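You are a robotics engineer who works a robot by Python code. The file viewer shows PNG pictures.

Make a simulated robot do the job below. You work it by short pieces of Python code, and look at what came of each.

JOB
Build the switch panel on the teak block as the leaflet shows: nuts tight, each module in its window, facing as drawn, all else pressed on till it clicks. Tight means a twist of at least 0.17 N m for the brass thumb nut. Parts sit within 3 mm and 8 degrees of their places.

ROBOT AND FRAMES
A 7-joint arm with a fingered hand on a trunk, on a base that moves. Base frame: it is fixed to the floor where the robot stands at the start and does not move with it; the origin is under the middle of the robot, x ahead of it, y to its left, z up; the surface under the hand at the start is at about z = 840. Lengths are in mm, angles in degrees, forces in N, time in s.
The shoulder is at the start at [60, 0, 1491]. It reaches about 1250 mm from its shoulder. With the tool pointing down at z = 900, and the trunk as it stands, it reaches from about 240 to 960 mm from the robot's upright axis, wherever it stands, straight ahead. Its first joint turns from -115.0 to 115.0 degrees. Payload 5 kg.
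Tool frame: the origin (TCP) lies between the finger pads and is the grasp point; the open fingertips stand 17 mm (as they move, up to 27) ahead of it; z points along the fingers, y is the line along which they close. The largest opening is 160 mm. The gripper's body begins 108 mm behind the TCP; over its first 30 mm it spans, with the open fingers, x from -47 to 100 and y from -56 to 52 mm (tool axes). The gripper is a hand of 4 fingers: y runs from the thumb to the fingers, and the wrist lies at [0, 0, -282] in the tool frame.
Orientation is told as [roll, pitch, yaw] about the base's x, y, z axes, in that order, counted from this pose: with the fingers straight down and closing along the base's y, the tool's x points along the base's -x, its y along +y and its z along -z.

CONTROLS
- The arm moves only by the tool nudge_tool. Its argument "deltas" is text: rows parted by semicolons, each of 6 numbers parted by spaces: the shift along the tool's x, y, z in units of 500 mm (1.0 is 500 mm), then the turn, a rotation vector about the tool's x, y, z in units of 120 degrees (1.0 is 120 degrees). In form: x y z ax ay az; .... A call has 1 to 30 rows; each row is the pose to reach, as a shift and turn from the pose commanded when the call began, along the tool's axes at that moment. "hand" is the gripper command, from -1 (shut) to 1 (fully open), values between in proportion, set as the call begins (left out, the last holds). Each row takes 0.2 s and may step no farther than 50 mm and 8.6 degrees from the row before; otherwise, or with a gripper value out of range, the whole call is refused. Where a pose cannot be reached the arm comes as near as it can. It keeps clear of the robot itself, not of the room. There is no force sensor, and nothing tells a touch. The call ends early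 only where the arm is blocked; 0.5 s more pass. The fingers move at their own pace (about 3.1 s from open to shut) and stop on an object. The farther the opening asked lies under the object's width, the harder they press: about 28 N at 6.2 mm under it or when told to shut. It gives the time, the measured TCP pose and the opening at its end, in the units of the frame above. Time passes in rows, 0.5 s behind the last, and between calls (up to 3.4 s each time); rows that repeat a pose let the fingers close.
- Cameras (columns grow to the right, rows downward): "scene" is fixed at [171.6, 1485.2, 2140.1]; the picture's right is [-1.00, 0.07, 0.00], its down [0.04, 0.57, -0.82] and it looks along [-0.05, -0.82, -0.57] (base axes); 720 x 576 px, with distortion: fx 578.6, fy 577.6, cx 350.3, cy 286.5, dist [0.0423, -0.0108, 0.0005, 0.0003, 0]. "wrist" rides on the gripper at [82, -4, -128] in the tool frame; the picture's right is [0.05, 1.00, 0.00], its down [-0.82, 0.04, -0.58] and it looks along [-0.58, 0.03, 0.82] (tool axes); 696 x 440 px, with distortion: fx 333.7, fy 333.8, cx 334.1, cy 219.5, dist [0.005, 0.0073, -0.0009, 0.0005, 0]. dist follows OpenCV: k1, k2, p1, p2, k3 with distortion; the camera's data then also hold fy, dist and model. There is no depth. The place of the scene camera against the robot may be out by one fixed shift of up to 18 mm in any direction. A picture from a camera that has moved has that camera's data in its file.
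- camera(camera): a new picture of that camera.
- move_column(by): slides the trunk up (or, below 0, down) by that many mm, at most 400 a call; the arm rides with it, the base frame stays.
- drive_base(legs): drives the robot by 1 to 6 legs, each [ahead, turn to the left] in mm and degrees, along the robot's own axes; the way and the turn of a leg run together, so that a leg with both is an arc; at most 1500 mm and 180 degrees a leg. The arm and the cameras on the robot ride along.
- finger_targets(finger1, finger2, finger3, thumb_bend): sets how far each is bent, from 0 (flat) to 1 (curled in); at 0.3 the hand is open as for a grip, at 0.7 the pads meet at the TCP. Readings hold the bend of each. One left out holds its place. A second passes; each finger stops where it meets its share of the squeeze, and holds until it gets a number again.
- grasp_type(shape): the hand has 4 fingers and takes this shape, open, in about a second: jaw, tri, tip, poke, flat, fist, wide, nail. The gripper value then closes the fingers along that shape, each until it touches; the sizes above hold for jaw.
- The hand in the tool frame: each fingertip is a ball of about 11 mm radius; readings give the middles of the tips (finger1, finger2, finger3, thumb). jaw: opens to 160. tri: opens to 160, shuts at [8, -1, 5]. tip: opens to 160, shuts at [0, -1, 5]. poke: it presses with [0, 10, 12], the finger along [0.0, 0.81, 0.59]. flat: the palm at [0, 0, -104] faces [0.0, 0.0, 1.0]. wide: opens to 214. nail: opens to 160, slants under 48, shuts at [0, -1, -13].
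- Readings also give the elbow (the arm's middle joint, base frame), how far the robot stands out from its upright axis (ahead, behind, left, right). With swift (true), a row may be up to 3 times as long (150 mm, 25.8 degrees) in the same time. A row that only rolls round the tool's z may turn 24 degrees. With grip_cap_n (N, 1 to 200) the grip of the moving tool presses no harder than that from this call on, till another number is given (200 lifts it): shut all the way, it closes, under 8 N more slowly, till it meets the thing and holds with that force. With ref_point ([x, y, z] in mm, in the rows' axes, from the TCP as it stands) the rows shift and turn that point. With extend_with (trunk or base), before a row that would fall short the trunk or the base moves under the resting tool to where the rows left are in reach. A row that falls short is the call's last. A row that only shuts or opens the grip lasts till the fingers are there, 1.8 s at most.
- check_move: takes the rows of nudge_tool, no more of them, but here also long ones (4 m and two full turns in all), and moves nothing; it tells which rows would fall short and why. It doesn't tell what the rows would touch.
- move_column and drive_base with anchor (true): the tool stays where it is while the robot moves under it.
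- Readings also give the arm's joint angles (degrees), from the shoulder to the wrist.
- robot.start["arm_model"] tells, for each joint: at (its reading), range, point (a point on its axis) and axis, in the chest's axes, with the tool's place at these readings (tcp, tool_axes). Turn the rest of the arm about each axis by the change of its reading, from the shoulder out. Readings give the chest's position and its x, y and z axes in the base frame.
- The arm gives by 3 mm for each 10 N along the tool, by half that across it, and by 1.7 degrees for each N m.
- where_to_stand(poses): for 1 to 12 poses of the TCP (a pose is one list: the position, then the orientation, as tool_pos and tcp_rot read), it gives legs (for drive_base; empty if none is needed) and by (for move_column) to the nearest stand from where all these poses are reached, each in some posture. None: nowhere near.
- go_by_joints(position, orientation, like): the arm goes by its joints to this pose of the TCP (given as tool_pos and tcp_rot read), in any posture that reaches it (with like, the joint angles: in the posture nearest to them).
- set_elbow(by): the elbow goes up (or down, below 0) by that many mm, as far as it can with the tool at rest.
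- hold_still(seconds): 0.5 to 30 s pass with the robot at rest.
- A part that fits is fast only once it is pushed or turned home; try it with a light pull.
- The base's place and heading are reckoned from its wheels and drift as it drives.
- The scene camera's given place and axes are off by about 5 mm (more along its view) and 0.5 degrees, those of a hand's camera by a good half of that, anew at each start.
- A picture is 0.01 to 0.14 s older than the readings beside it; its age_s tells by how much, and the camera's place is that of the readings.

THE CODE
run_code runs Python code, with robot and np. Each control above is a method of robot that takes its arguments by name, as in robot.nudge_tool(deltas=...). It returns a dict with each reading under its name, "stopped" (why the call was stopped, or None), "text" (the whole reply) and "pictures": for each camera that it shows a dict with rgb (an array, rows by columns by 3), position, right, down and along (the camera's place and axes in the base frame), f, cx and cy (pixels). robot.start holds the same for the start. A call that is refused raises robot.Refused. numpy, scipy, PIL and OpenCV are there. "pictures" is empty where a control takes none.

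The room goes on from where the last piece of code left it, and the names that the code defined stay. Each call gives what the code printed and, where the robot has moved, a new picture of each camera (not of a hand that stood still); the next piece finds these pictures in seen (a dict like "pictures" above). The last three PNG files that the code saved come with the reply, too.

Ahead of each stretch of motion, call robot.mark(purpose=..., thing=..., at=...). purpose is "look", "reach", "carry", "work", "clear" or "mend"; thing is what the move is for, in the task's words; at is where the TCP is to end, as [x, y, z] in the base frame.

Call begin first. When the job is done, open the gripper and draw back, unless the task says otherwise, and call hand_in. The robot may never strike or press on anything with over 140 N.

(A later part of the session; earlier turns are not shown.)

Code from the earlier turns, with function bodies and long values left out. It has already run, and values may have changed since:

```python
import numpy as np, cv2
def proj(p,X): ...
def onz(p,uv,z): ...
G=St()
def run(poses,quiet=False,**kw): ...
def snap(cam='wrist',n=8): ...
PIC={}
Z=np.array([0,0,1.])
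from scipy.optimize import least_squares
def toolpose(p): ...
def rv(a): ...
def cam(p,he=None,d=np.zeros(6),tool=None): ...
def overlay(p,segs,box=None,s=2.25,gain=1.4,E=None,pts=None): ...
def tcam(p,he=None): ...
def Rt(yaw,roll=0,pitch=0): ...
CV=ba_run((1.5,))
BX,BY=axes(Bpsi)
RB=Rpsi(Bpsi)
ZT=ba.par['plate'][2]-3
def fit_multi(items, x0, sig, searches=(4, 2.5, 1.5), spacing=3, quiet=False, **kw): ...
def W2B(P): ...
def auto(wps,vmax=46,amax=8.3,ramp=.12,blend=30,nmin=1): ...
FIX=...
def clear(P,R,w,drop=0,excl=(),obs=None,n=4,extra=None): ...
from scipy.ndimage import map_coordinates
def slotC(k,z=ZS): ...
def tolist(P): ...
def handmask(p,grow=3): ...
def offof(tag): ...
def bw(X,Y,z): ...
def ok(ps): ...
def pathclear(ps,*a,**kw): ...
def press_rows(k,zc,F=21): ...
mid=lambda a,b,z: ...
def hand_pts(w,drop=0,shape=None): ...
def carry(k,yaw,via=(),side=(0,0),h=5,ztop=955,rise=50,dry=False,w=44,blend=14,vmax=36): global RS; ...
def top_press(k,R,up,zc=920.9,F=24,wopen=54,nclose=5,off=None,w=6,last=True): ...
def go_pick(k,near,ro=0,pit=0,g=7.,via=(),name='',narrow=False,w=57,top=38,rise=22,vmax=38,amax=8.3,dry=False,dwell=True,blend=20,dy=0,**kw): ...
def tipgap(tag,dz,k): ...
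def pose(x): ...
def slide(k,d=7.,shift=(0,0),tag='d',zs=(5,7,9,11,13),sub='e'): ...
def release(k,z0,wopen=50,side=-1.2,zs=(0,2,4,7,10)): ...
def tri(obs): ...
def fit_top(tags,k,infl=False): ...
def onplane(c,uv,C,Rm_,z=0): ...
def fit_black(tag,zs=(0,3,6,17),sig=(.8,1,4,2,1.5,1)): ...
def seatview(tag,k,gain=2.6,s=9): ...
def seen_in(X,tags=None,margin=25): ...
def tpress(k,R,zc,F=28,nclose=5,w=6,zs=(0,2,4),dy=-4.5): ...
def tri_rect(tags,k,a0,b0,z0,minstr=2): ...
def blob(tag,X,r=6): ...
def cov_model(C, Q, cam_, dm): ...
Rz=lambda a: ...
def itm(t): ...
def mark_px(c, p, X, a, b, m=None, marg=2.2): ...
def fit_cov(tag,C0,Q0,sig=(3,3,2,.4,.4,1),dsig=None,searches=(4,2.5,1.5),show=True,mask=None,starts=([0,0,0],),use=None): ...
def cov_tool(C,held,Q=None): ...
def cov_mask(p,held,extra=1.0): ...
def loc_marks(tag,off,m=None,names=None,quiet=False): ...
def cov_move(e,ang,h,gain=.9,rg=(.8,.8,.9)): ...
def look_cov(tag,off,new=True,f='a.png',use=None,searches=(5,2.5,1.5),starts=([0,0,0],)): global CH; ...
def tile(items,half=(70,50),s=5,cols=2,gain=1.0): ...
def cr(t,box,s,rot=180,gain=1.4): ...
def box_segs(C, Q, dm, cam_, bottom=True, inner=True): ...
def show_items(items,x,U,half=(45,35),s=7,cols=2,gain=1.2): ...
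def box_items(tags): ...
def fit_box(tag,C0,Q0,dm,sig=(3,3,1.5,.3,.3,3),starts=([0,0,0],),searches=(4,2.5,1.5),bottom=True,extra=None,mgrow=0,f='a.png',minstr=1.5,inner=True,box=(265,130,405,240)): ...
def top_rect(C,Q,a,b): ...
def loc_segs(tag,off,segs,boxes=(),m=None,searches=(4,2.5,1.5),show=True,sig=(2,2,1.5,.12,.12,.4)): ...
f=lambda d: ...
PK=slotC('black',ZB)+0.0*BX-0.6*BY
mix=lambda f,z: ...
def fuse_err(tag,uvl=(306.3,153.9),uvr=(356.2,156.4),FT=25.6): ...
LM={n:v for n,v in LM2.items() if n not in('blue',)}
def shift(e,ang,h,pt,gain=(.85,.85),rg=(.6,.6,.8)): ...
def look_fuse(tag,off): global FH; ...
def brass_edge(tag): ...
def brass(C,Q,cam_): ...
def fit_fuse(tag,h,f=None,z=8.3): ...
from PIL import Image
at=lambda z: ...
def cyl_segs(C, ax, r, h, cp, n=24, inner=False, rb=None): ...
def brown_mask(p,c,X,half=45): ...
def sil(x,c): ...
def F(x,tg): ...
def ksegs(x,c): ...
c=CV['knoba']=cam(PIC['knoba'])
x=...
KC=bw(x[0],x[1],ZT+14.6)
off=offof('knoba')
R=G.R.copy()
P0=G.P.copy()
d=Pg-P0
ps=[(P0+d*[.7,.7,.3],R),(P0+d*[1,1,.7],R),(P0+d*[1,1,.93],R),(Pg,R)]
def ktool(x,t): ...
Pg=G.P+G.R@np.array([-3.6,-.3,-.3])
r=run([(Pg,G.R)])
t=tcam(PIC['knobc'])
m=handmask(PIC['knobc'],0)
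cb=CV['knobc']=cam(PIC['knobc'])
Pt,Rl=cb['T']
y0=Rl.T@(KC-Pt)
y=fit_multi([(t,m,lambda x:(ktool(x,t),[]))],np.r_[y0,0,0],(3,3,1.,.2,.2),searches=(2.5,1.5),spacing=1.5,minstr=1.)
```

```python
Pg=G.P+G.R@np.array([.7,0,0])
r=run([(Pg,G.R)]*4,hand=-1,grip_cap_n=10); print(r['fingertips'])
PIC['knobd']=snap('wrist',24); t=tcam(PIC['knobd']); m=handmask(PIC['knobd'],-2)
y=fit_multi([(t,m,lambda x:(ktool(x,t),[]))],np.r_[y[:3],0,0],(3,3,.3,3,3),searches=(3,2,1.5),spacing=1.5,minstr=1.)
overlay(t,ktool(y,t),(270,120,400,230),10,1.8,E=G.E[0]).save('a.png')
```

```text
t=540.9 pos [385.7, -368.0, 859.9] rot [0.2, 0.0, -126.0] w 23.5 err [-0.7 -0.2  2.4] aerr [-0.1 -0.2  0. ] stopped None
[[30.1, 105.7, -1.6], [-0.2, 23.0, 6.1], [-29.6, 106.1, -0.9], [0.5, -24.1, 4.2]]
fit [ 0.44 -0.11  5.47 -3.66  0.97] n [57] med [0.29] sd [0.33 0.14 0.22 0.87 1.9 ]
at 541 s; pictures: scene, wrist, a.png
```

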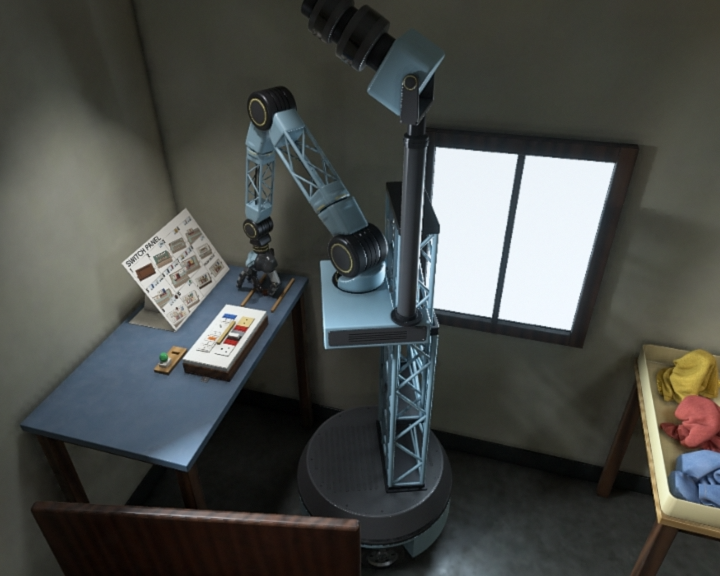

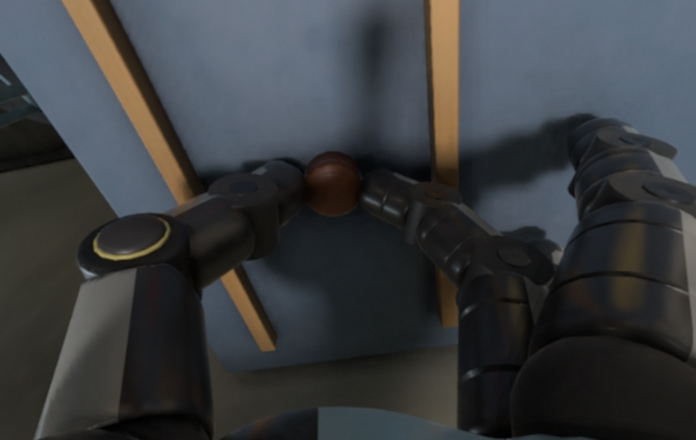

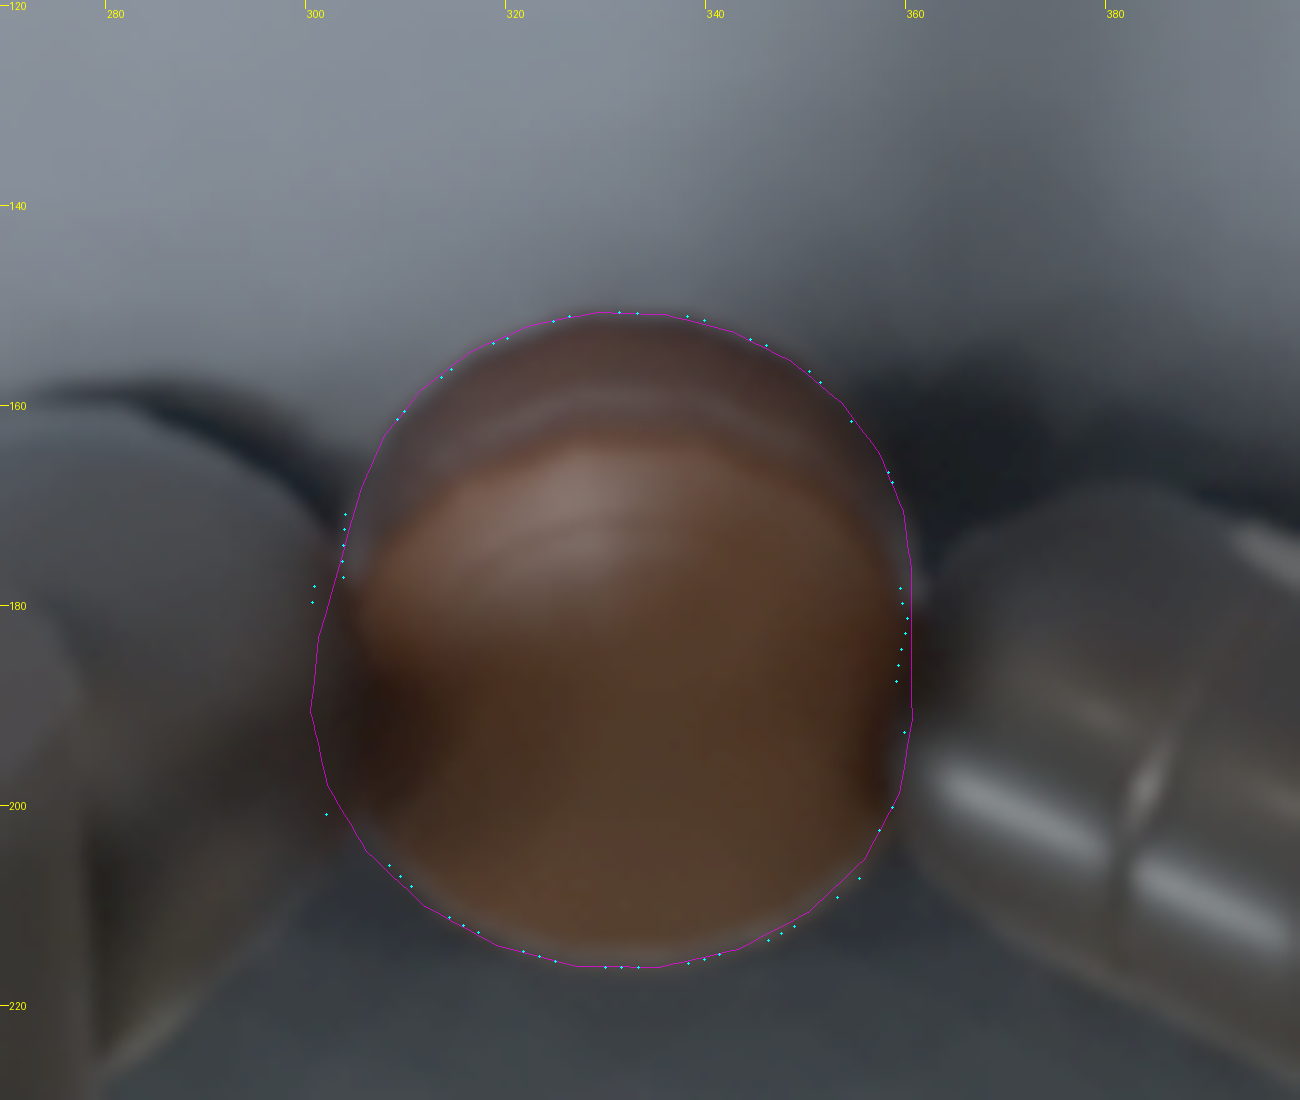

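```python
SH=slotC('reg',909.4); print(W2B(SH),SH,FIX['shaft'][0][0])
robot.mark(purpose='carry',thing='brown knob',at=tolist(SH+[0,0,17]))
P0=G.P.copy(); r=run([(P0+[0,0,z],G.R) for z in (6,14,24)]); print(r['fingertips'])
PIC['knobe']=snap('wrist',24); t=tcam(PIC['knobe']); m=handmask(PIC['knobe'],-2)
y=fit_multi([(t,m,lambda x:(ktool(x,t),[]))],np.r_[y[:3],0,0],(3,3,.5,3,3),searches=(3,2,1.5),spacing=1.5,minstr=1.)
overlay(t,ktool(y,t),(270,120,400,230),10,1.8,E=G.E[0]).save('a.png')
```

```text
[ 26.43  34.67 909.4 ] [ 521.48 -101.46  909.4 ] [ 521.48 -101.46  903.4 ]
t=542.1 pos [385.1, -366.6, 882.0] rot [0.2, 0.0, -126.0] w 23.5 err [-1.3  1.2  0.5] aerr [-0.1 -0.2  0. ] stopped None
[[30.1, 95.4, 3.8], [-0.2, 23.0, 6.1], [-29.3, 96.2, 5.5], [0.5, -24.1, 4.2]]
fit [ 1.8   0.52  5.95 -0.83 -4.54] n [58] med [0.39] sd [0.42 0.1  0.38 0.72 1.72]
at 542 s; pictures: scene, wrist, a.png
```

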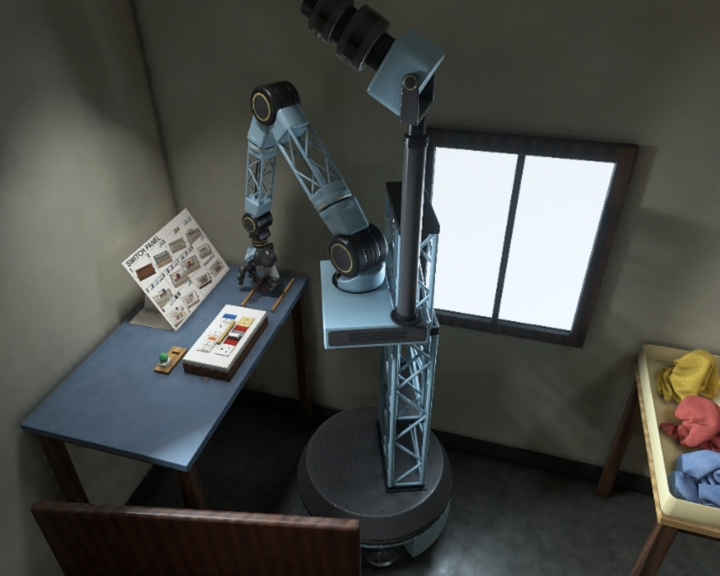

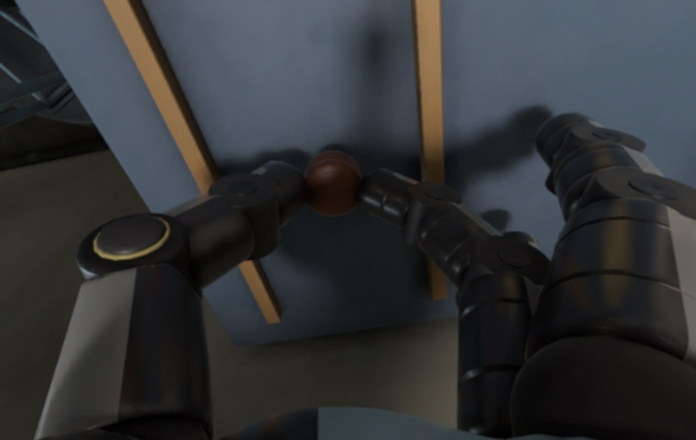

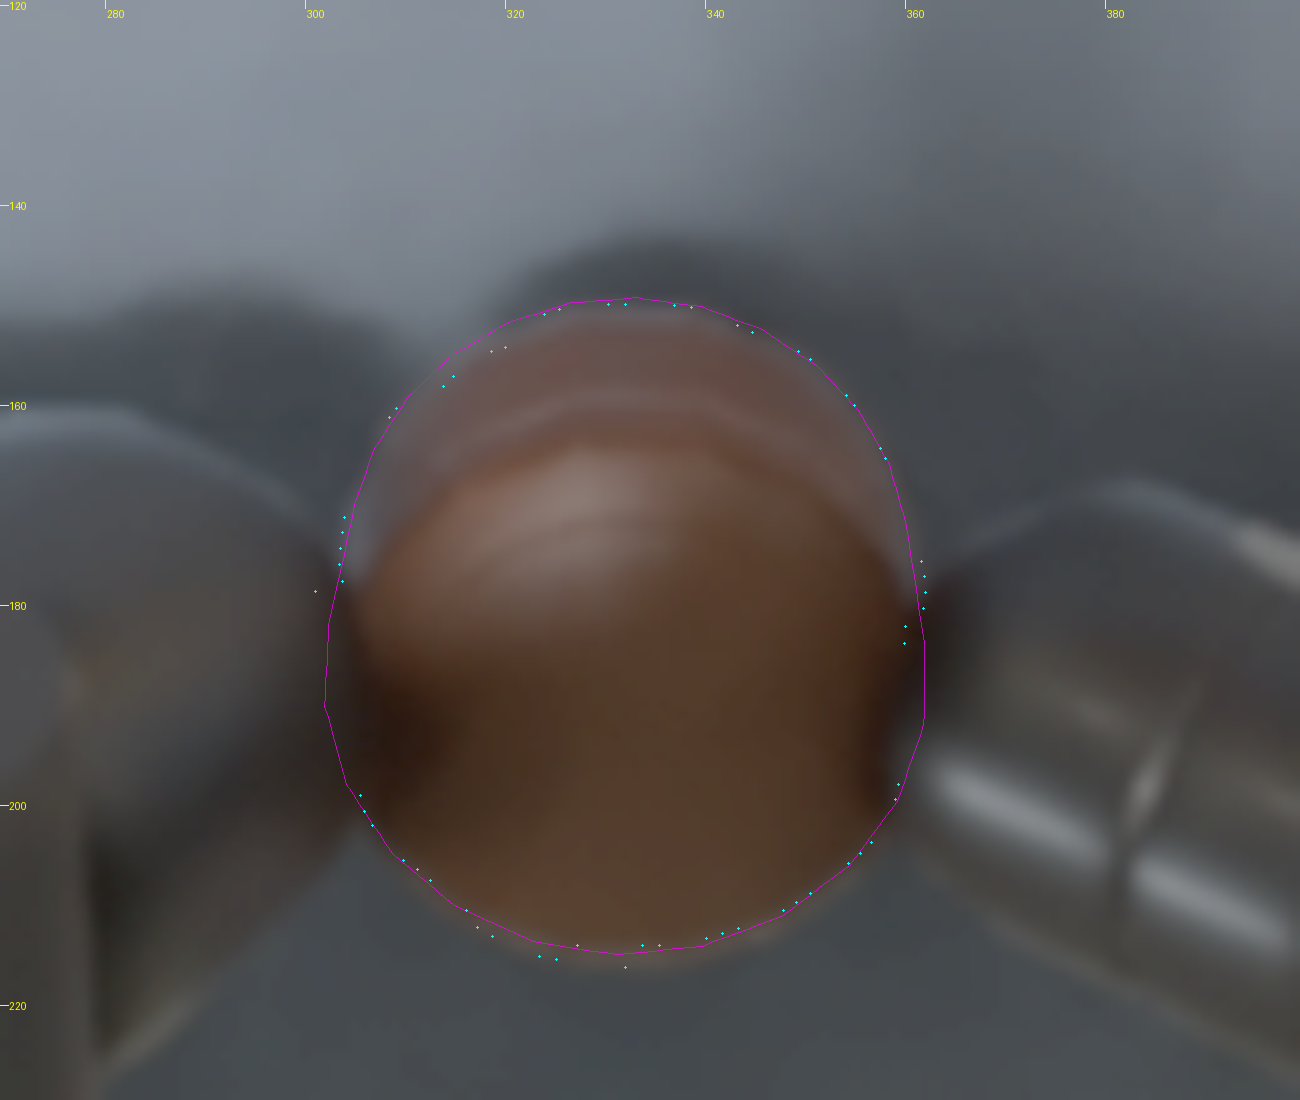

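```python
KHd=np.array([.4,.4,5.5]); KB=KHd+[0,0,14.5]
R=Rt(-111); Ph=SH+[0,0,27]-R@KB-G.off
wps=[(G.P+[0,0,45]-15*BX,G.R),(bw(170,22,962),Rt(-118)),(Ph,R)]
ps=auto(wps,vmax=40,ramp=.25); print(len(ps)); assert ok(ps); G.idle=(95,4.5); print(pathclear(ps,27,0,('knob',),3,(np.array([[.4,.4,12.]]),np.array([16.]))))
r=run(ps); print(r['fingertips'])
PIC['knobf']=snap('wrist',24); c=loc_marks('knobf',G.off); 
ring=lambda C,r,n=16:[(C+r*np.array([np.cos(a),np.sin(a),0]),C+r*np.array([np.cos(a+2*np.pi/n),np.sin(a+2*np.pi/n),0])) for a in np.arange(n)*2*np.pi/n]
overlay(c,ring(SH,2.8)+ring(SH-[0,0,10.9],2.8),(280,105,390,225),10,1.6).save('a.png')
u=np.ravel(proj(c,PK+[0,0,6])); print(u); overlay(c,top_rect(PK+[0,0,12.5],RB,7.6,17.85)+top_rect(PK,RB,7.6,17.85),(u[0]-60,u[1]-45,u[0]+60,u[1]+45),10,2.).save('b.png')
```

```text
11
('elbow X 72..263, end', array([  72., -153., 1656.]), 'j7 15')
[(18.8, 'shaft', 'held', 10), (26.5, 'table', 'held', 0), (28.9, 'rockers', 'held', 8)]
t=544.7 pos [522.7, -100.5, 955.5] rot [0.0, 0.1, -111.2] w 23.5 err [0.5 1.7 1.6] aerr [ 0.1 -0.  -0.2] stopped None
[[30.1, 95.4, 3.8], [-0.2, 23.0, 6.1], [-29.3, 96.2, 5.5], [0.5, -24.1, 4.2]]
knobf true-cmd [-0.48  2.8   2.19] rot [ 0.01 -0.    0.01] {'w3': [-0.0, -0.0]}
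[198.94  77.24]
at 545 s; pictures: scene, wrist, a.png, b.png
```

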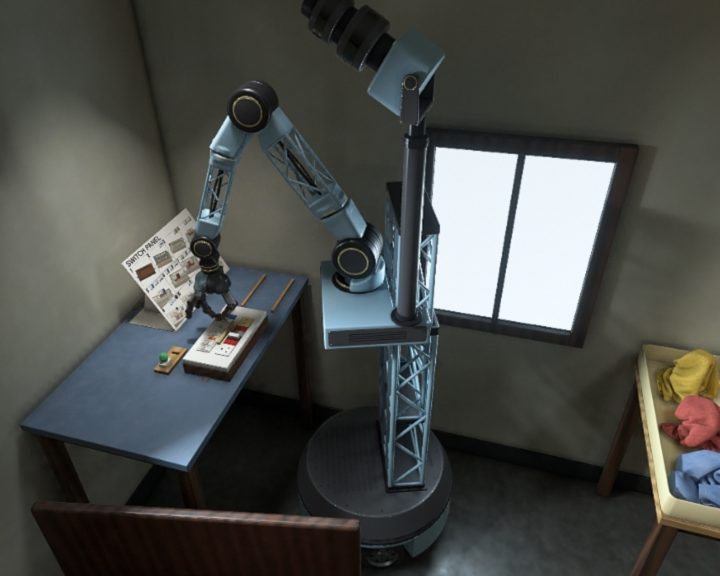

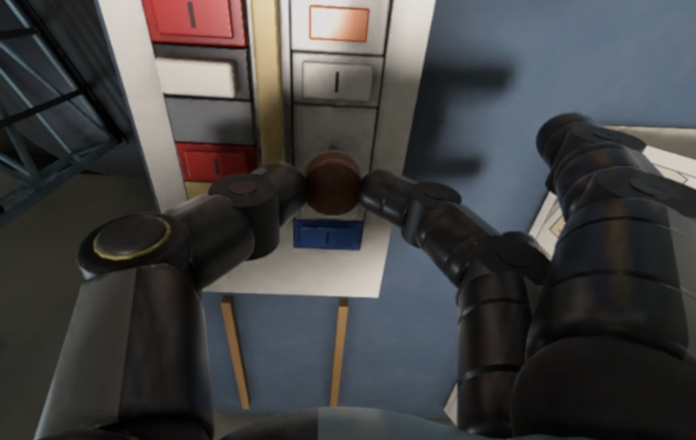

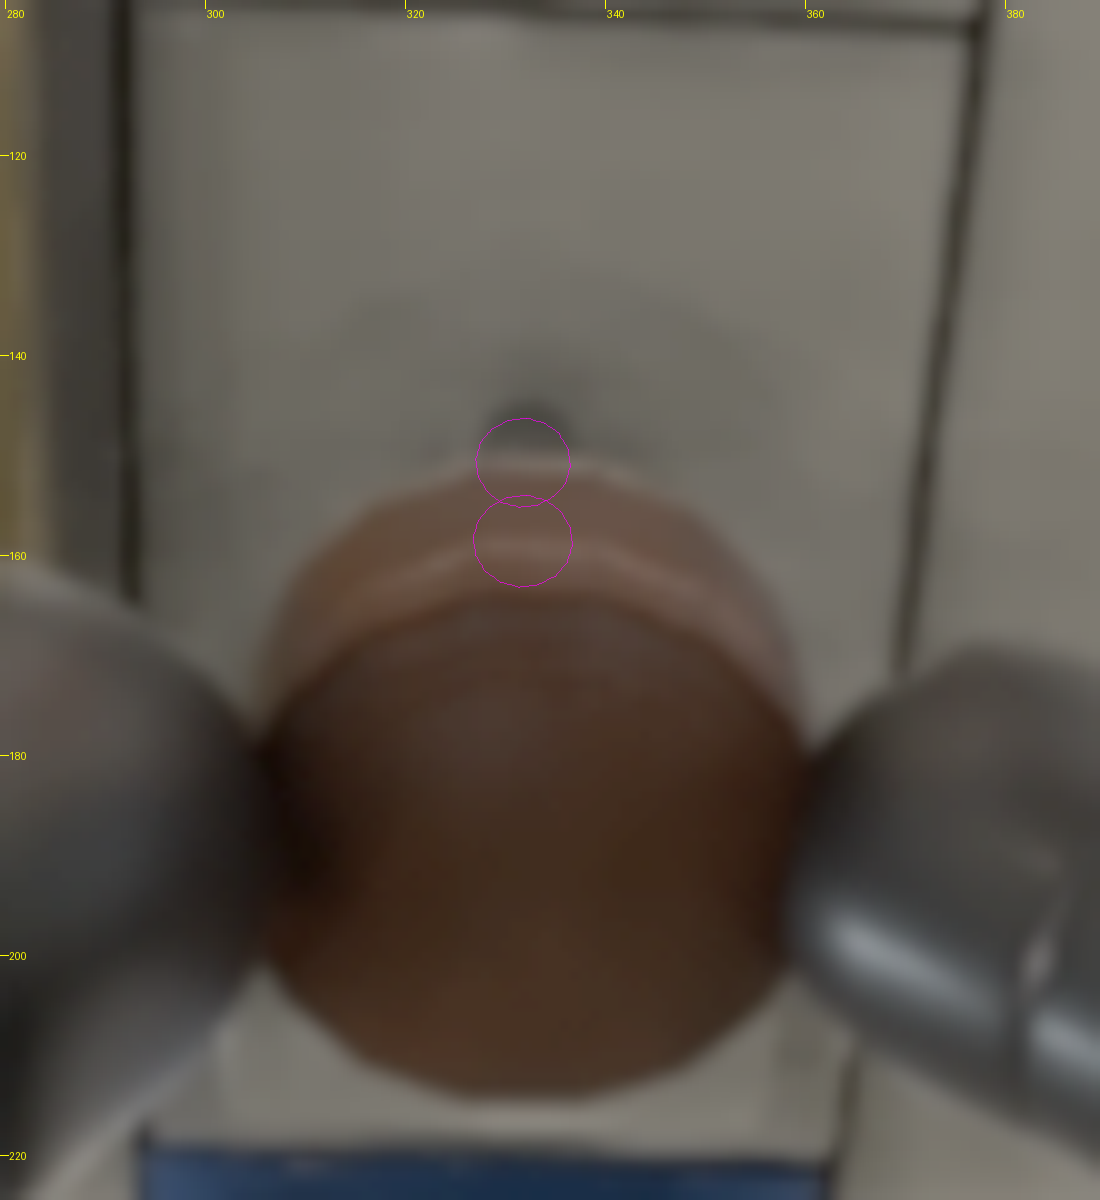

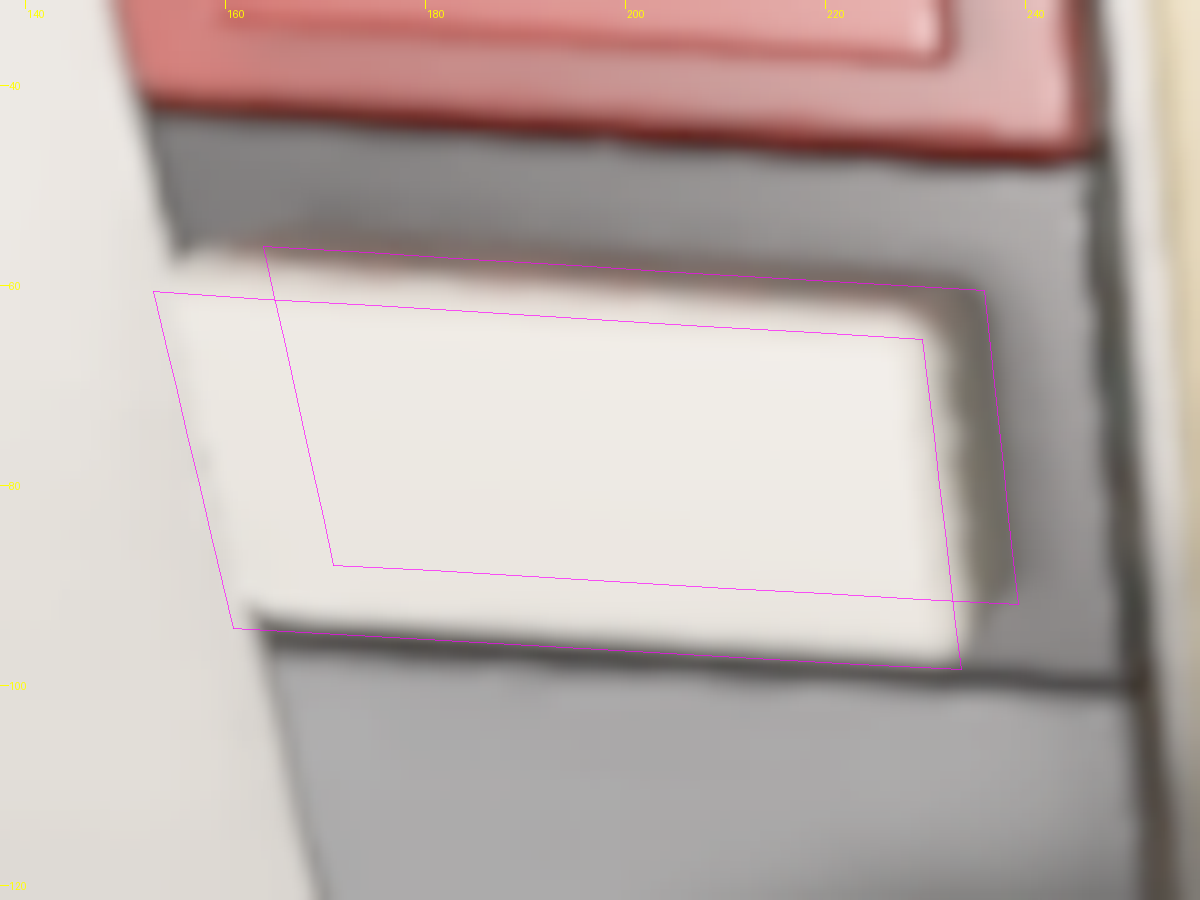

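```python
print({k:(np.round(W2B(v[0]),1).tolist(),v[1],v[2]) for k,v in LM.items()})
S=seen_in(SH,margin=15); print([(a,b) for a,b,_ in S if b<260])
```

```text
{'w2': ([-62.9, 35.3, 901.6], 4.6, 1.1), 'w3': ([-11.7, 35.2, 901.3], 4.6, 1.1), 'red1': ([-37.1, -33.9, 901.5], 4.6, 1.1), 'red2': ([38.8, -33.7, 901.5], 4.6, 1.1), 'y1': ([87.4, -33.3, 898.8], 3, 3), 'y2': ([68.2, -33.4, 898.8], 3, 3), 'p2': ([-66.4, -41.5, 898.8], 2.7, 2.7)}
[('B1', 238), ('C6', 144), ('R1', 224), ('R2', 218), ('R3', 216), ('R4', 215), ('R10', 220), ('R12', 220), ('R14', 223), ('R17', 152), ('R18', 150), ('L13b', 258), ('L14b', 254), ('L19b', 255), ('L20b', 255), ('orangeb', 202), ('orangec', 201), ('oranged', 198), ('orangee', 186), ('orangef', 188), ('w3b', 189), ('w3c', 190), ('w3d', 187), ('w3e', 175), ('w3f', 177), ('blueb', 202), ('bluec', 202), ('blued', 199), ('bluee', 186), ('bluef', 189), ('blueg', 190), ('blueh', 203), ('bluei', 191), ('bluej', 185), ('bluek', 187), ('bluel', 189), ('bluem', 186), ('w4b', 186), ('w4c', 181), ('w4d', 176), ('w4e', 164), ('regb', 179), ('regc', 163), ('regd', 160), ('rege', 145), ('fr', 215), ('red1t', 207), ('pin3u', 248), ('blackb', 159), ('blackc', 155), ('blackd', 152), ('blacke', 140), ('blackr', 157), ('blackt', 152), ('blacku', 162), ('blackv', 159), ('greyb', 169), ('greyc', 165), ('greyd', 162), ('greye', 152), ('greyr', 167), ('greyt', 163), ('mods', 211), ('cove', 144), ('covf', 141), ('covg', 136), ('covh', 134), ('covi', 131), ('covj', 136), ('covk', 175), ('knobf', 191)]
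at 545 s; pictures: none, as the robot has not moved
```

```python
ims=[]
tg=['mods','cove','covg','covi','covj','covk','blackr','greyr']
for t in tg:
    c=CV[t]; u=np.ravel(proj(c,SH-[0,0,5])); hw=22
    ims.append(overlay(c,ring(SH,2.8)+ring(SH-[0,0,10.9],2.8),(u[0]-hw,u[1]-hw,u[0]+hw,u[1]+hw),350/(2*hw),1.5)); print(t,np.round(W2B(c['position'])),u.round())
I=Image.new('RGB',(1400,700))
for i,im in enumerate(ims): I.paste(im,(350*(i%4),350*(i//4)))
I.save('a.png')
Image.fromarray(PIC['covk']['rgb']).resize((1392,880),Image.LANCZOS).save('b.png')
```

```text
mods [ 143.  -31. 1073.] [216. 211.]
cove [  82.    3. 1039.] [252. 141.]
covg [  85.    1. 1028.] [244. 154.]
covi [  81.    1. 1024.] [241. 153.]
covj [  81.    1. 1030.] [242. 148.]
covk [  83.    6. 1074.] [273. 118.]
blackr [  87.  -30. 1040.] [164.  81.]
greyr [ 115.  -27. 1038.] [182. 135.]
at 545 s; pictures: a.png, b.png
```

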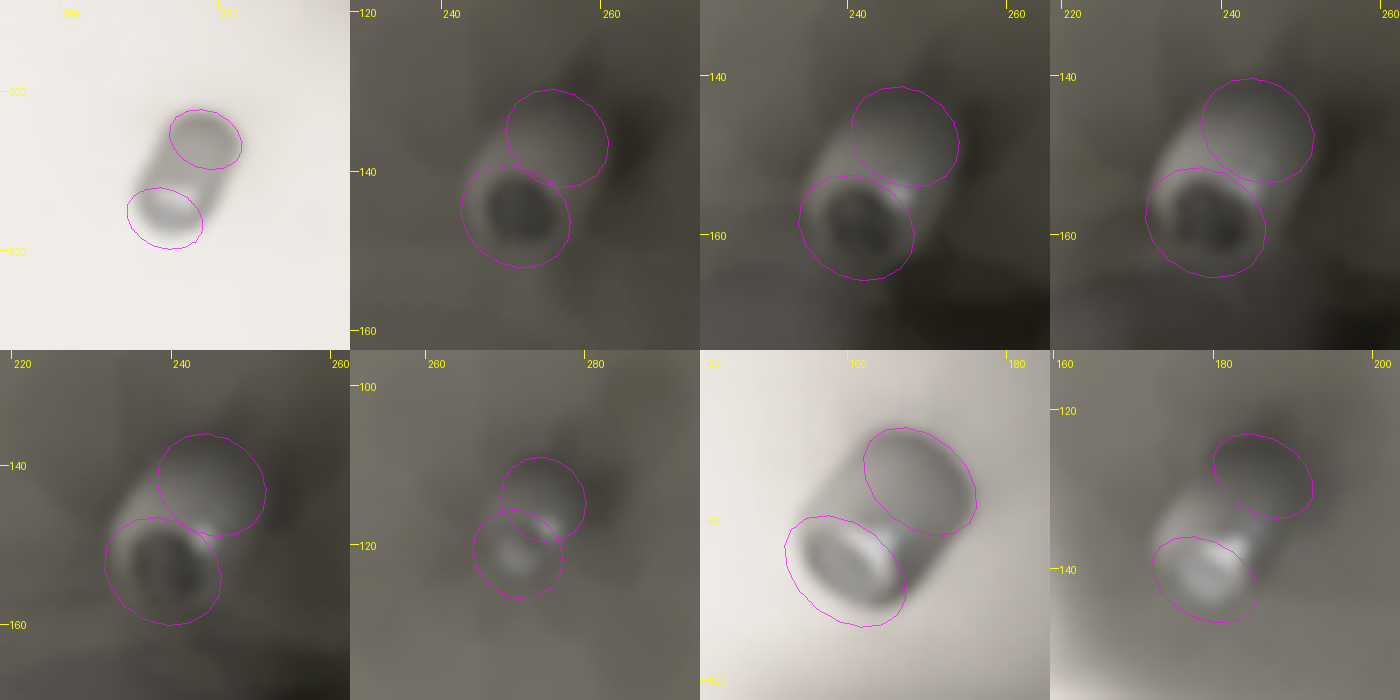

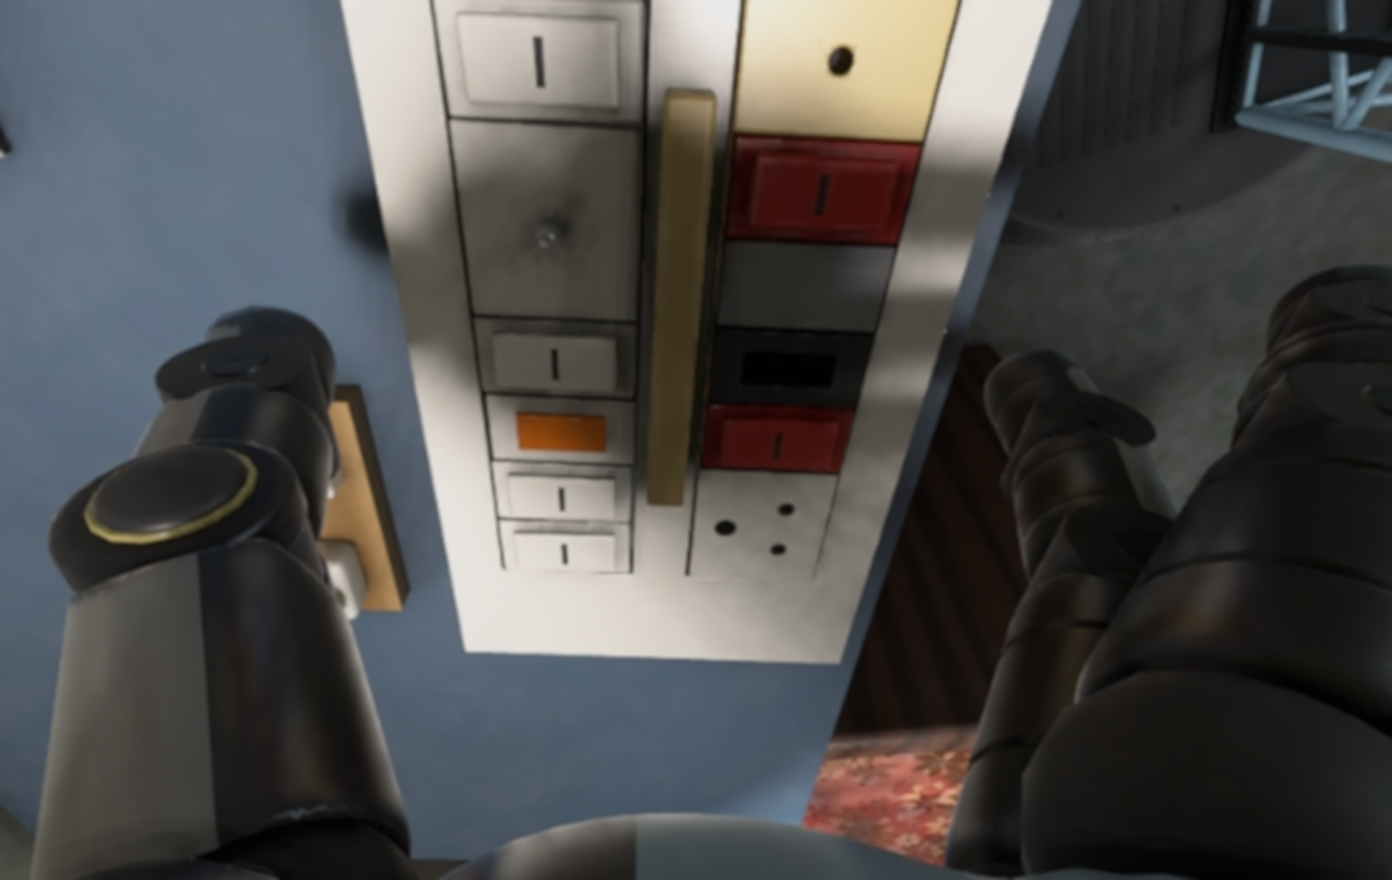

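```python
def line_px(c,p,A,B,n=6,half=2.5,m=None):
    # dark thin line near the segment A-B (in a level plane); returns pixels on it
    g=p['rgbf'].mean(2); d=(B-A)/np.linalg.norm(B-A); nn=np.cross(Z,d); out=[]
    for f in (np.arange(n)+.5)/n:
        X=A+f*(B-A); good=True
        for it in range(3):
            s=np.arange(-half,half+.01,.1); a=np.linspace(-1.5,1.5,7)
            uv=proj(c,X+s[:,None,None]*nn+a[None,:,None]*d)
            if uv.min()<2 or uv[...,0].max()>693 or uv[...,1].max()>437 or (m is not None and m[uv[...,1].astype(int),uv[...,0].astype(int)].any()): good=False; break
            w=map_coordinates(g,[uv[...,1],uv[...,0]],order=1).mean(1); bg=min(w[:8].max(),w[-8:].max()); lo=w.min()
            if bg-lo<.12*bg: good=False; break
            k=np.clip(bg-.45*(bg-lo)-w,0,None); X=X+nn*(k*s).sum()/k.sum()
        if good: out.append(np.ravel(proj(c,X)))
    return np.array(out).reshape(-1,2)
LM['blue']=(bw(90.2,35.2,901.5),4.6,1.1); LM['w4']=(bw(64.7,35.2,901.5),4.6,1.1)
p=PIC['knobf']; m0=np.zeros((440,696),bool)
c=loc_marks('knobf',offof('knobf'),m=m0,names=['w3','red2','blue'])
zt=898.5
LN={'near':(bw(.93,14,zt),bw(.93,55,zt)),'near2':(bw(-24.6,14,zt),bw(-24.6,55,zt)),'left':(bw(-45,9.3,zt),bw(30,9.3,zt)),'right':(bw(-45,60,zt),bw(38,60,zt)),'gr':(bw(.93,-54,zt),bw(.93,-14,zt)),'gr2':(bw(26.4,-54,zt),bw(26.4,-14,zt)),'gr0':(bw(-24.6,-54,zt),bw(-24.6,-14,zt))}
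for k,(A,B) in LN.items():
    U=line_px(c,p,A,B); print(k,[np.round(W2B(np.ravel(onz(c,u,zt)))[:2],2).tolist() for u in U])
print('shaft near edge',W2B(np.ravel(onz(c,np.array([332.5,145.3]),zt))))
t=tcam(p); m=handmask(p,-2)
y=fit_multi([(t,m,lambda x:(ktool(x,t),[]))],np.r_[KHd,0,0],(3,3,.3,2,2),searches=(3,2,1.5),spacing=1.5,minstr=1.)
overlay(t,ktool(y,t),(270,120,400,230),10,1.8,E=G.E[0]).save('a.png')
```

```text
knobf true-cmd [-0.23  3.15  3.88] rot [-0.03 -0.01  0.22] {'w3': [-0.1, -0.0], 'red2': [-0.0, -1.1], 'blue': [0.1, 0.7]}
near [[0.09, 17.42], [0.11, 24.25], [-0.1, 31.08], [0.25, 37.92], [-0.09, 44.75], [-0.13, 51.58]]
near2 [[-25.56, 17.42], [-25.58, 24.25], [-25.59, 31.08], [-25.65, 37.92], [-25.66, 44.75], [-25.75, 51.58]]
left [[-38.75, 11.08], [-26.25, 11.39], [-13.75, 11.4], [-1.25, 11.6], [11.25, 11.28], [23.75, 11.27]]
right [[-38.08, 58.29], [-24.25, 58.53], [-10.42, 58.84], [3.42, 58.79], [17.25, 58.83], [31.08, 58.95]]
gr [[0.25, -50.67], [0.21, -44.0], [0.23, -37.33], [0.27, -30.67], [0.2, -24.0], [-0.11, -17.33]]
gr2 [[26.41, -50.67], [26.44, -44.0], [26.26, -37.33], [26.32, -30.67], [26.31, -24.0], [26.26, -17.33]]
gr0 [[-25.15, -50.67], [-25.19, -44.0], [-25.26, -37.33], [-25.3, -30.67], [-25.36, -24.0], [-25.43, -17.33]]
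shaft near edge [ 23.3   35.07 898.5 ]
fit [ 0.94  1.19  5.94  3.31 -2.1 ] n [55] med [0.37] sd [0.29 0.08 0.29 0.52 1.36]
at 545 s; pictures: a.png
```

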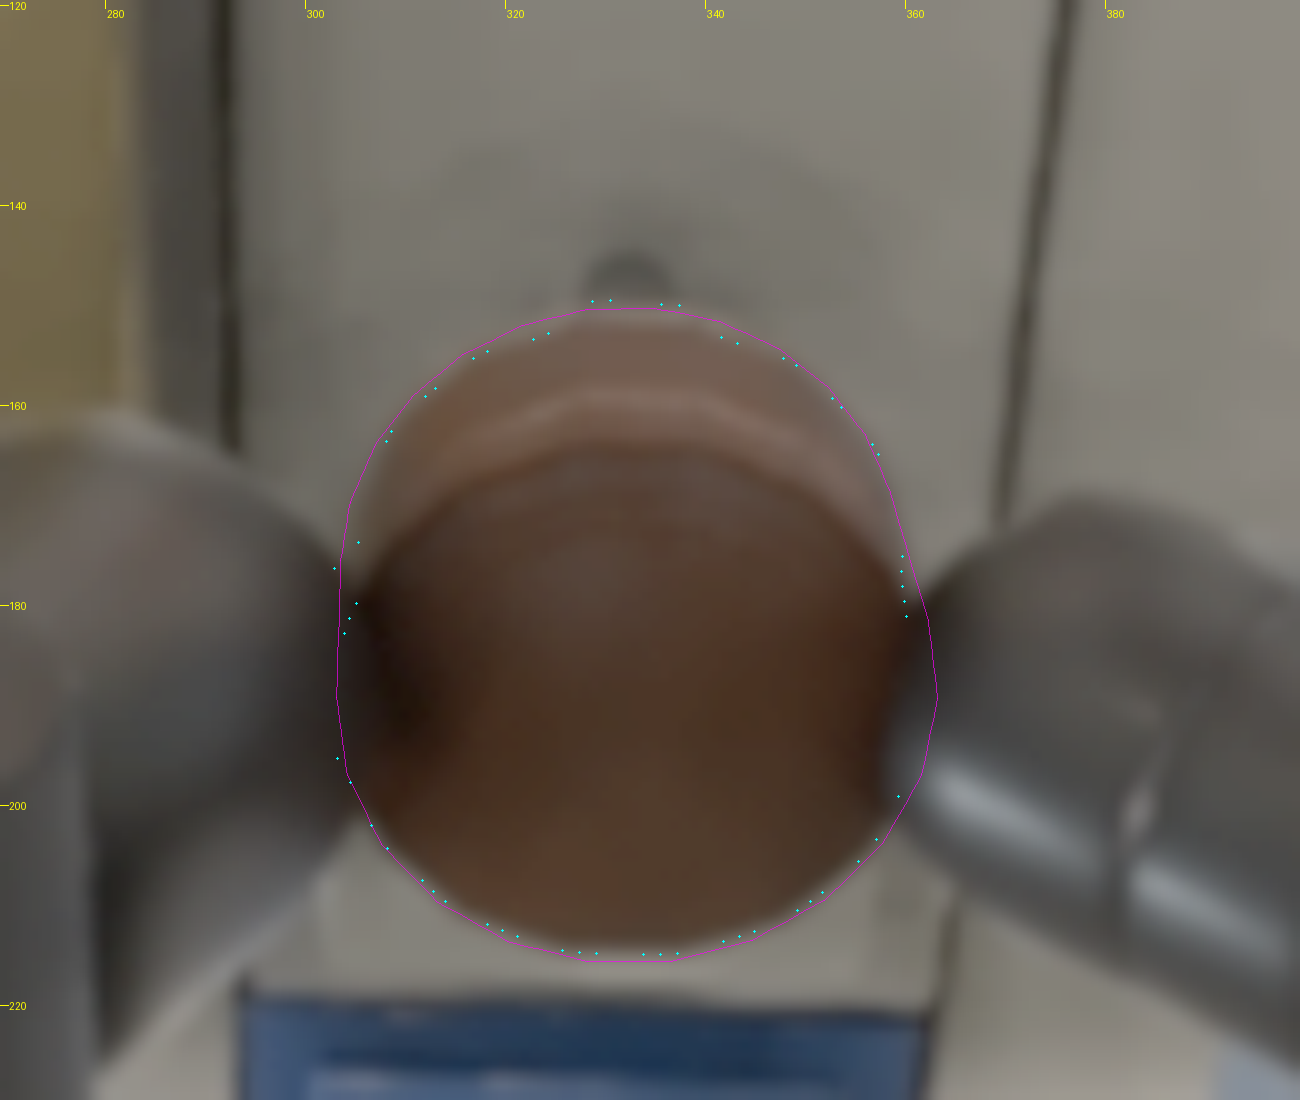

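```python
KHd=np.array([.5,.7,5.5]); KB=KHd+[0,0,14.5]
LX={'near':.93,'near2':-24.57,'gr':.93,'gr2':26.43,'gr0':-24.57}
def loc_reg(tag,off,zsig=1.0,nui=None):
    p=PIC[tag]; d0=np.r_[p['cmd'][0]-toolpose(p)[0]+off,0,0,0]; x=np.r_[d0,-.6,11.3,58.9] ; m=handmask(p,-1)
    for it in range(3):
        c=cam(p,None,x[:6]); U=[(n,mark_px(c,p,*LM[n],m,marg=1.8 if it else 2.6)) for n in ['w3','red1','red2','blue']]; U=[(n,u) for n,u in U if u is not None]
        L={k:line_px(c,p,*LN[k],m=m) for k in LN}
        def f(x):
            c=cam(p,None,x[:6]); r=[(np.ravel(proj(c,LM[n][0]))-u)/.5 for n,u in U]
            for k,uv in L.items():
                if not len(uv): continue
                W=np.array([W2B(np.ravel(onz(c,u,zt))) for u in uv])
                r.append((W[:,0]-LX[k]-x[6])/.5 if k in LX else (W[:,1]-x[7 if k=='left' else 8])/.4)
            r=np.concatenate(r); pr=(x[:6]-d0)/np.array([2,2,zsig,.12,.12,.4])
            return np.r_[np.sign(r)*np.sqrt(2*np.log1p(r*r/2)),pr,(x[6:]-([-.6,11.3,58.9] if nui is None else nui))/(2 if nui is None else .03)]
        x=least_squares(f,x).x
    c=CV[tag]=cam(p,None,x[:6]); print(tag,'true-cmd',offof(tag),'rot',x[3:6],'nui',x[6:],{n:np.round(np.ravel(proj(c,LM[n][0]))-u,1).tolist() for n,u in U},{k:len(v) for k,v in L.items()})
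    return c,x[6:]
LN['left']=(bw(-45,11.3,zt),bw(25,11.3,zt)); LN['right']=(bw(-45,58.9,zt),bw(32,58.9,zt))
c,NUI=loc_reg('knobf',np.array([0,2.2,2.8]))
e=W2B(np.ravel(onz(c,np.array([332.5,145.3]),zt))); print('shaft',e+[2.8,0,0],(NUI[1]+NUI[2])/2)
Pt,Rl=c['T']; print('knob bottom',W2B(Pt+Rl@KB))
```

```text
knobf true-cmd [-0.45  2.92  2.75] rot [-0.01 -0.02 -0.07] nui [-0.94 11.44 58.47] {'w3': [-0.1, -0.1], 'red2': [-0.2, -0.1], 'blue': [0.8, 1.5]} {'near': 6, 'near2': 6, 'left': 6, 'right': 6, 'gr': 6, 'gr2': 6, 'gr0': 6}
shaft [ 25.91  34.92 898.5 ] 34.95790311257728
knob bottom [ 23.78  34.83 936.66]
at 545 s; pictures: none, as the robot has not moved
```

```python
SHm=bw(25.95,34.95,909.2)
offp=np.array([-1.1,1.7,3.5]); Pn=SHm+[0,0,2.7]-G.R@KB-offp; d=Pn-G.P; print(RB.T@d); P0=G.P.copy()
r=run([(P0+d*[f2,f2,f],G.R) for f,f2 in ((.3,.6),(.68,1),(.92,1),(1,1))])
PIC['knobg']=snap('wrist',24); c,_=loc_reg('knobg',offp,nui=NUI); Pt,Rl=c['T']; print('knob bottom - shaft',RB.T@(Pt+Rl@KB-SHm))
overlay(c,ring(Pt+Rl@KHd,13.7),(270,110,400,230),10,1.8).save('a.png')
```

```text
[  0.77   0.32 -25.5 ]
t=545.7 pos [521.1, -102.9, 930.5] rot [-0.1, 0.2, -111.2] w 23.5 err [-1.1  0.1  2.1] aerr [ 0.2  0.  -0.2] stopped None
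knobg true-cmd [-1.95  1.2   3.12] rot [-0.03 -0.02 -0.18] nui [-0.94 11.44 58.47] {'w3': [-0.3, -0.8], 'blue': [1.1, 0.6]} {'near': 6, 'near2': 6, 'left': 6, 'right': 6, 'gr': 6, 'gr2': 6, 'gr0': 6}
knob bottom - shaft [ 0.7  -0.6   2.32]
at 546 s; pictures: scene, wrist, a.png
```

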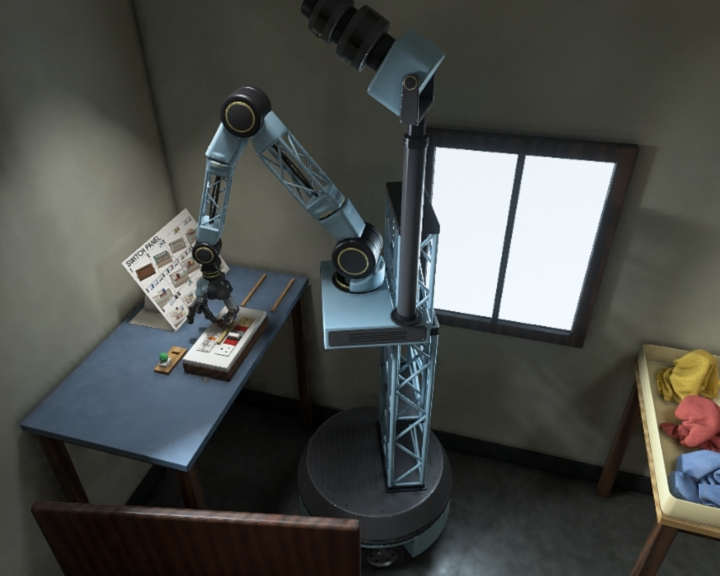

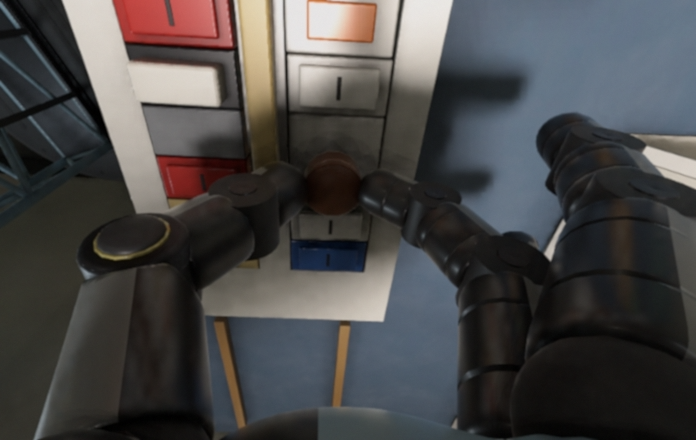

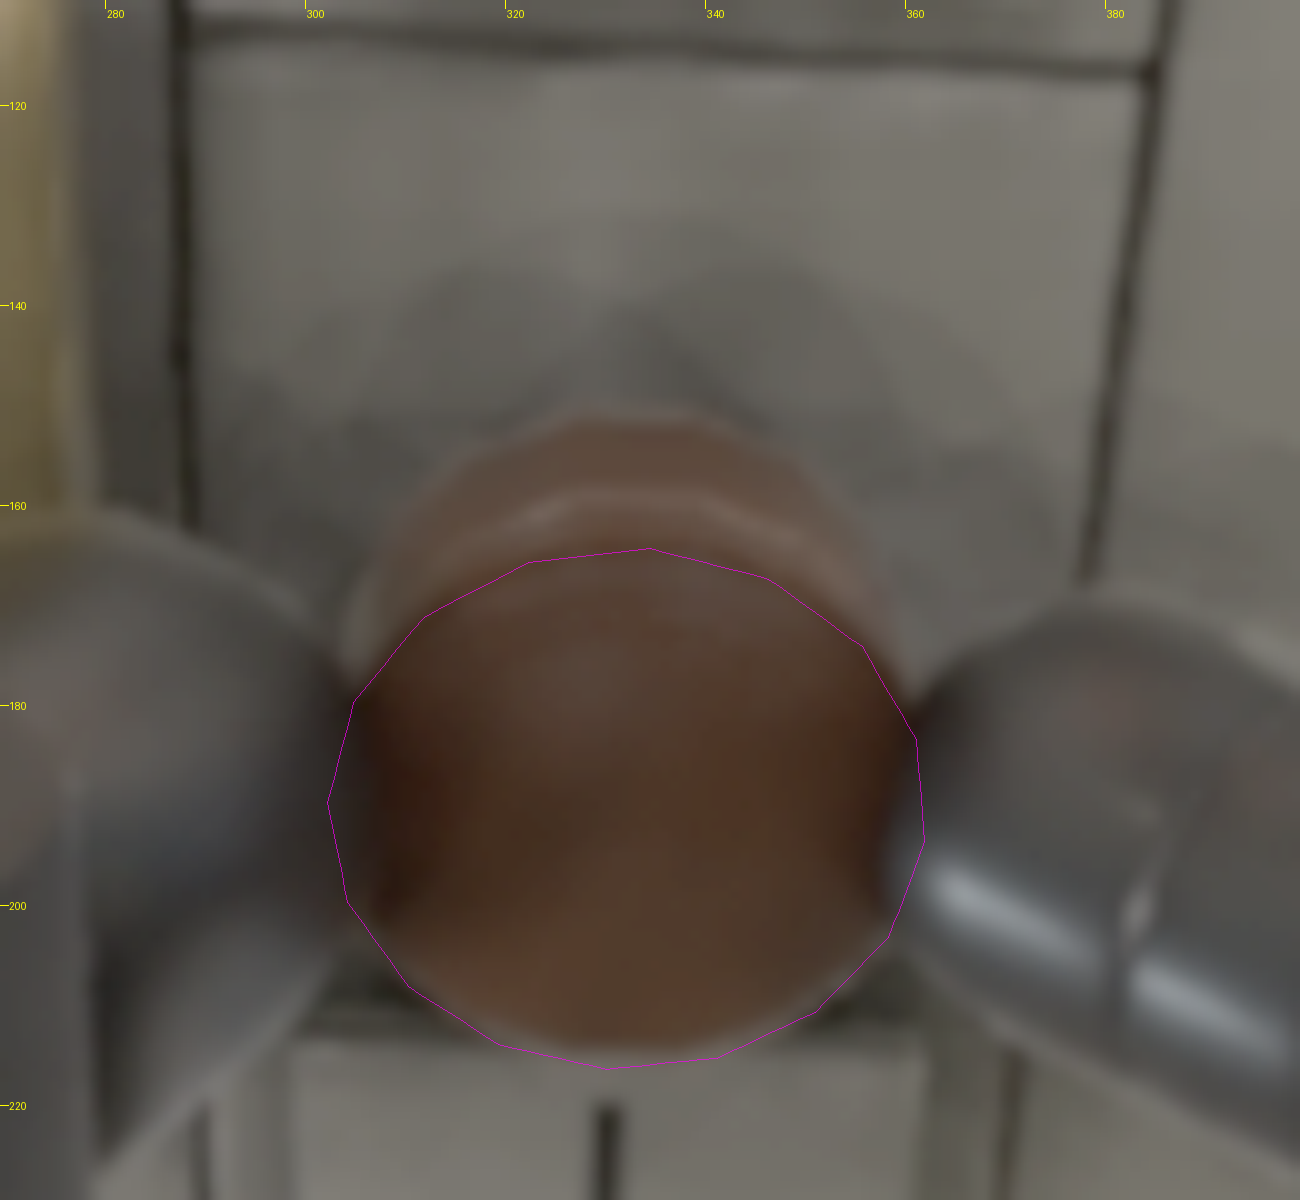

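```python
G.free=offof('knobg')[2]; P0=G.P.copy(); d=RB@np.array([-.3,.45,-6.6])
robot.mark(purpose='work',thing='brown knob',at=tolist(SHm+[0,0,15.5]))
r=run([(P0+d*[1,1,f],G.R) for f in (.3,.65,1)]); print(r['fingertips'])
PIC['knobh']=snap('wrist',24); c,_=loc_reg('knobh',np.array(r['tool_pos'])-G.P+[-.8,1.,1.],nui=NUI); Pt,Rl=c['T']; print('knob bottom - shaft',RB.T@(Pt+Rl@KB-SHm),'force',(offof('knobh')[2]-G.free)/.3)
overlay(c,ring(Pt+Rl@KHd,13.7),(270,110,400,230),10,1.8).save('a.png')
```

```text
t=546.7 pos [521.6, -102.0, 925.1] rot [-0.1, 0.2, -111.2] w 23.9 err [-1.1  0.9  3.3] aerr [ 0.2  0.  -0.2] stopped None
[[30.1, 95.4, 3.8], [-0.2, 23.0, 6.1], [-29.3, 96.2, 5.5], [0.1, -22.9, 3.0]]
knobh true-cmd [-1.28  1.25  4.31] rot [-0.03 -0.03 -0.17] nui [-0.94 11.44 58.47] {'w3': [-0.1, -0.1], 'blue': [1.2, 0.6]} {'near': 6, 'near2': 6, 'left': 6, 'right': 5, 'gr': 6, 'gr2': 6, 'gr0': 6}
knob bottom - shaft [ 0.11  0.46 -3.09] force 3.9468892468482863
at 547 s; pictures: scene, wrist, a.png
```

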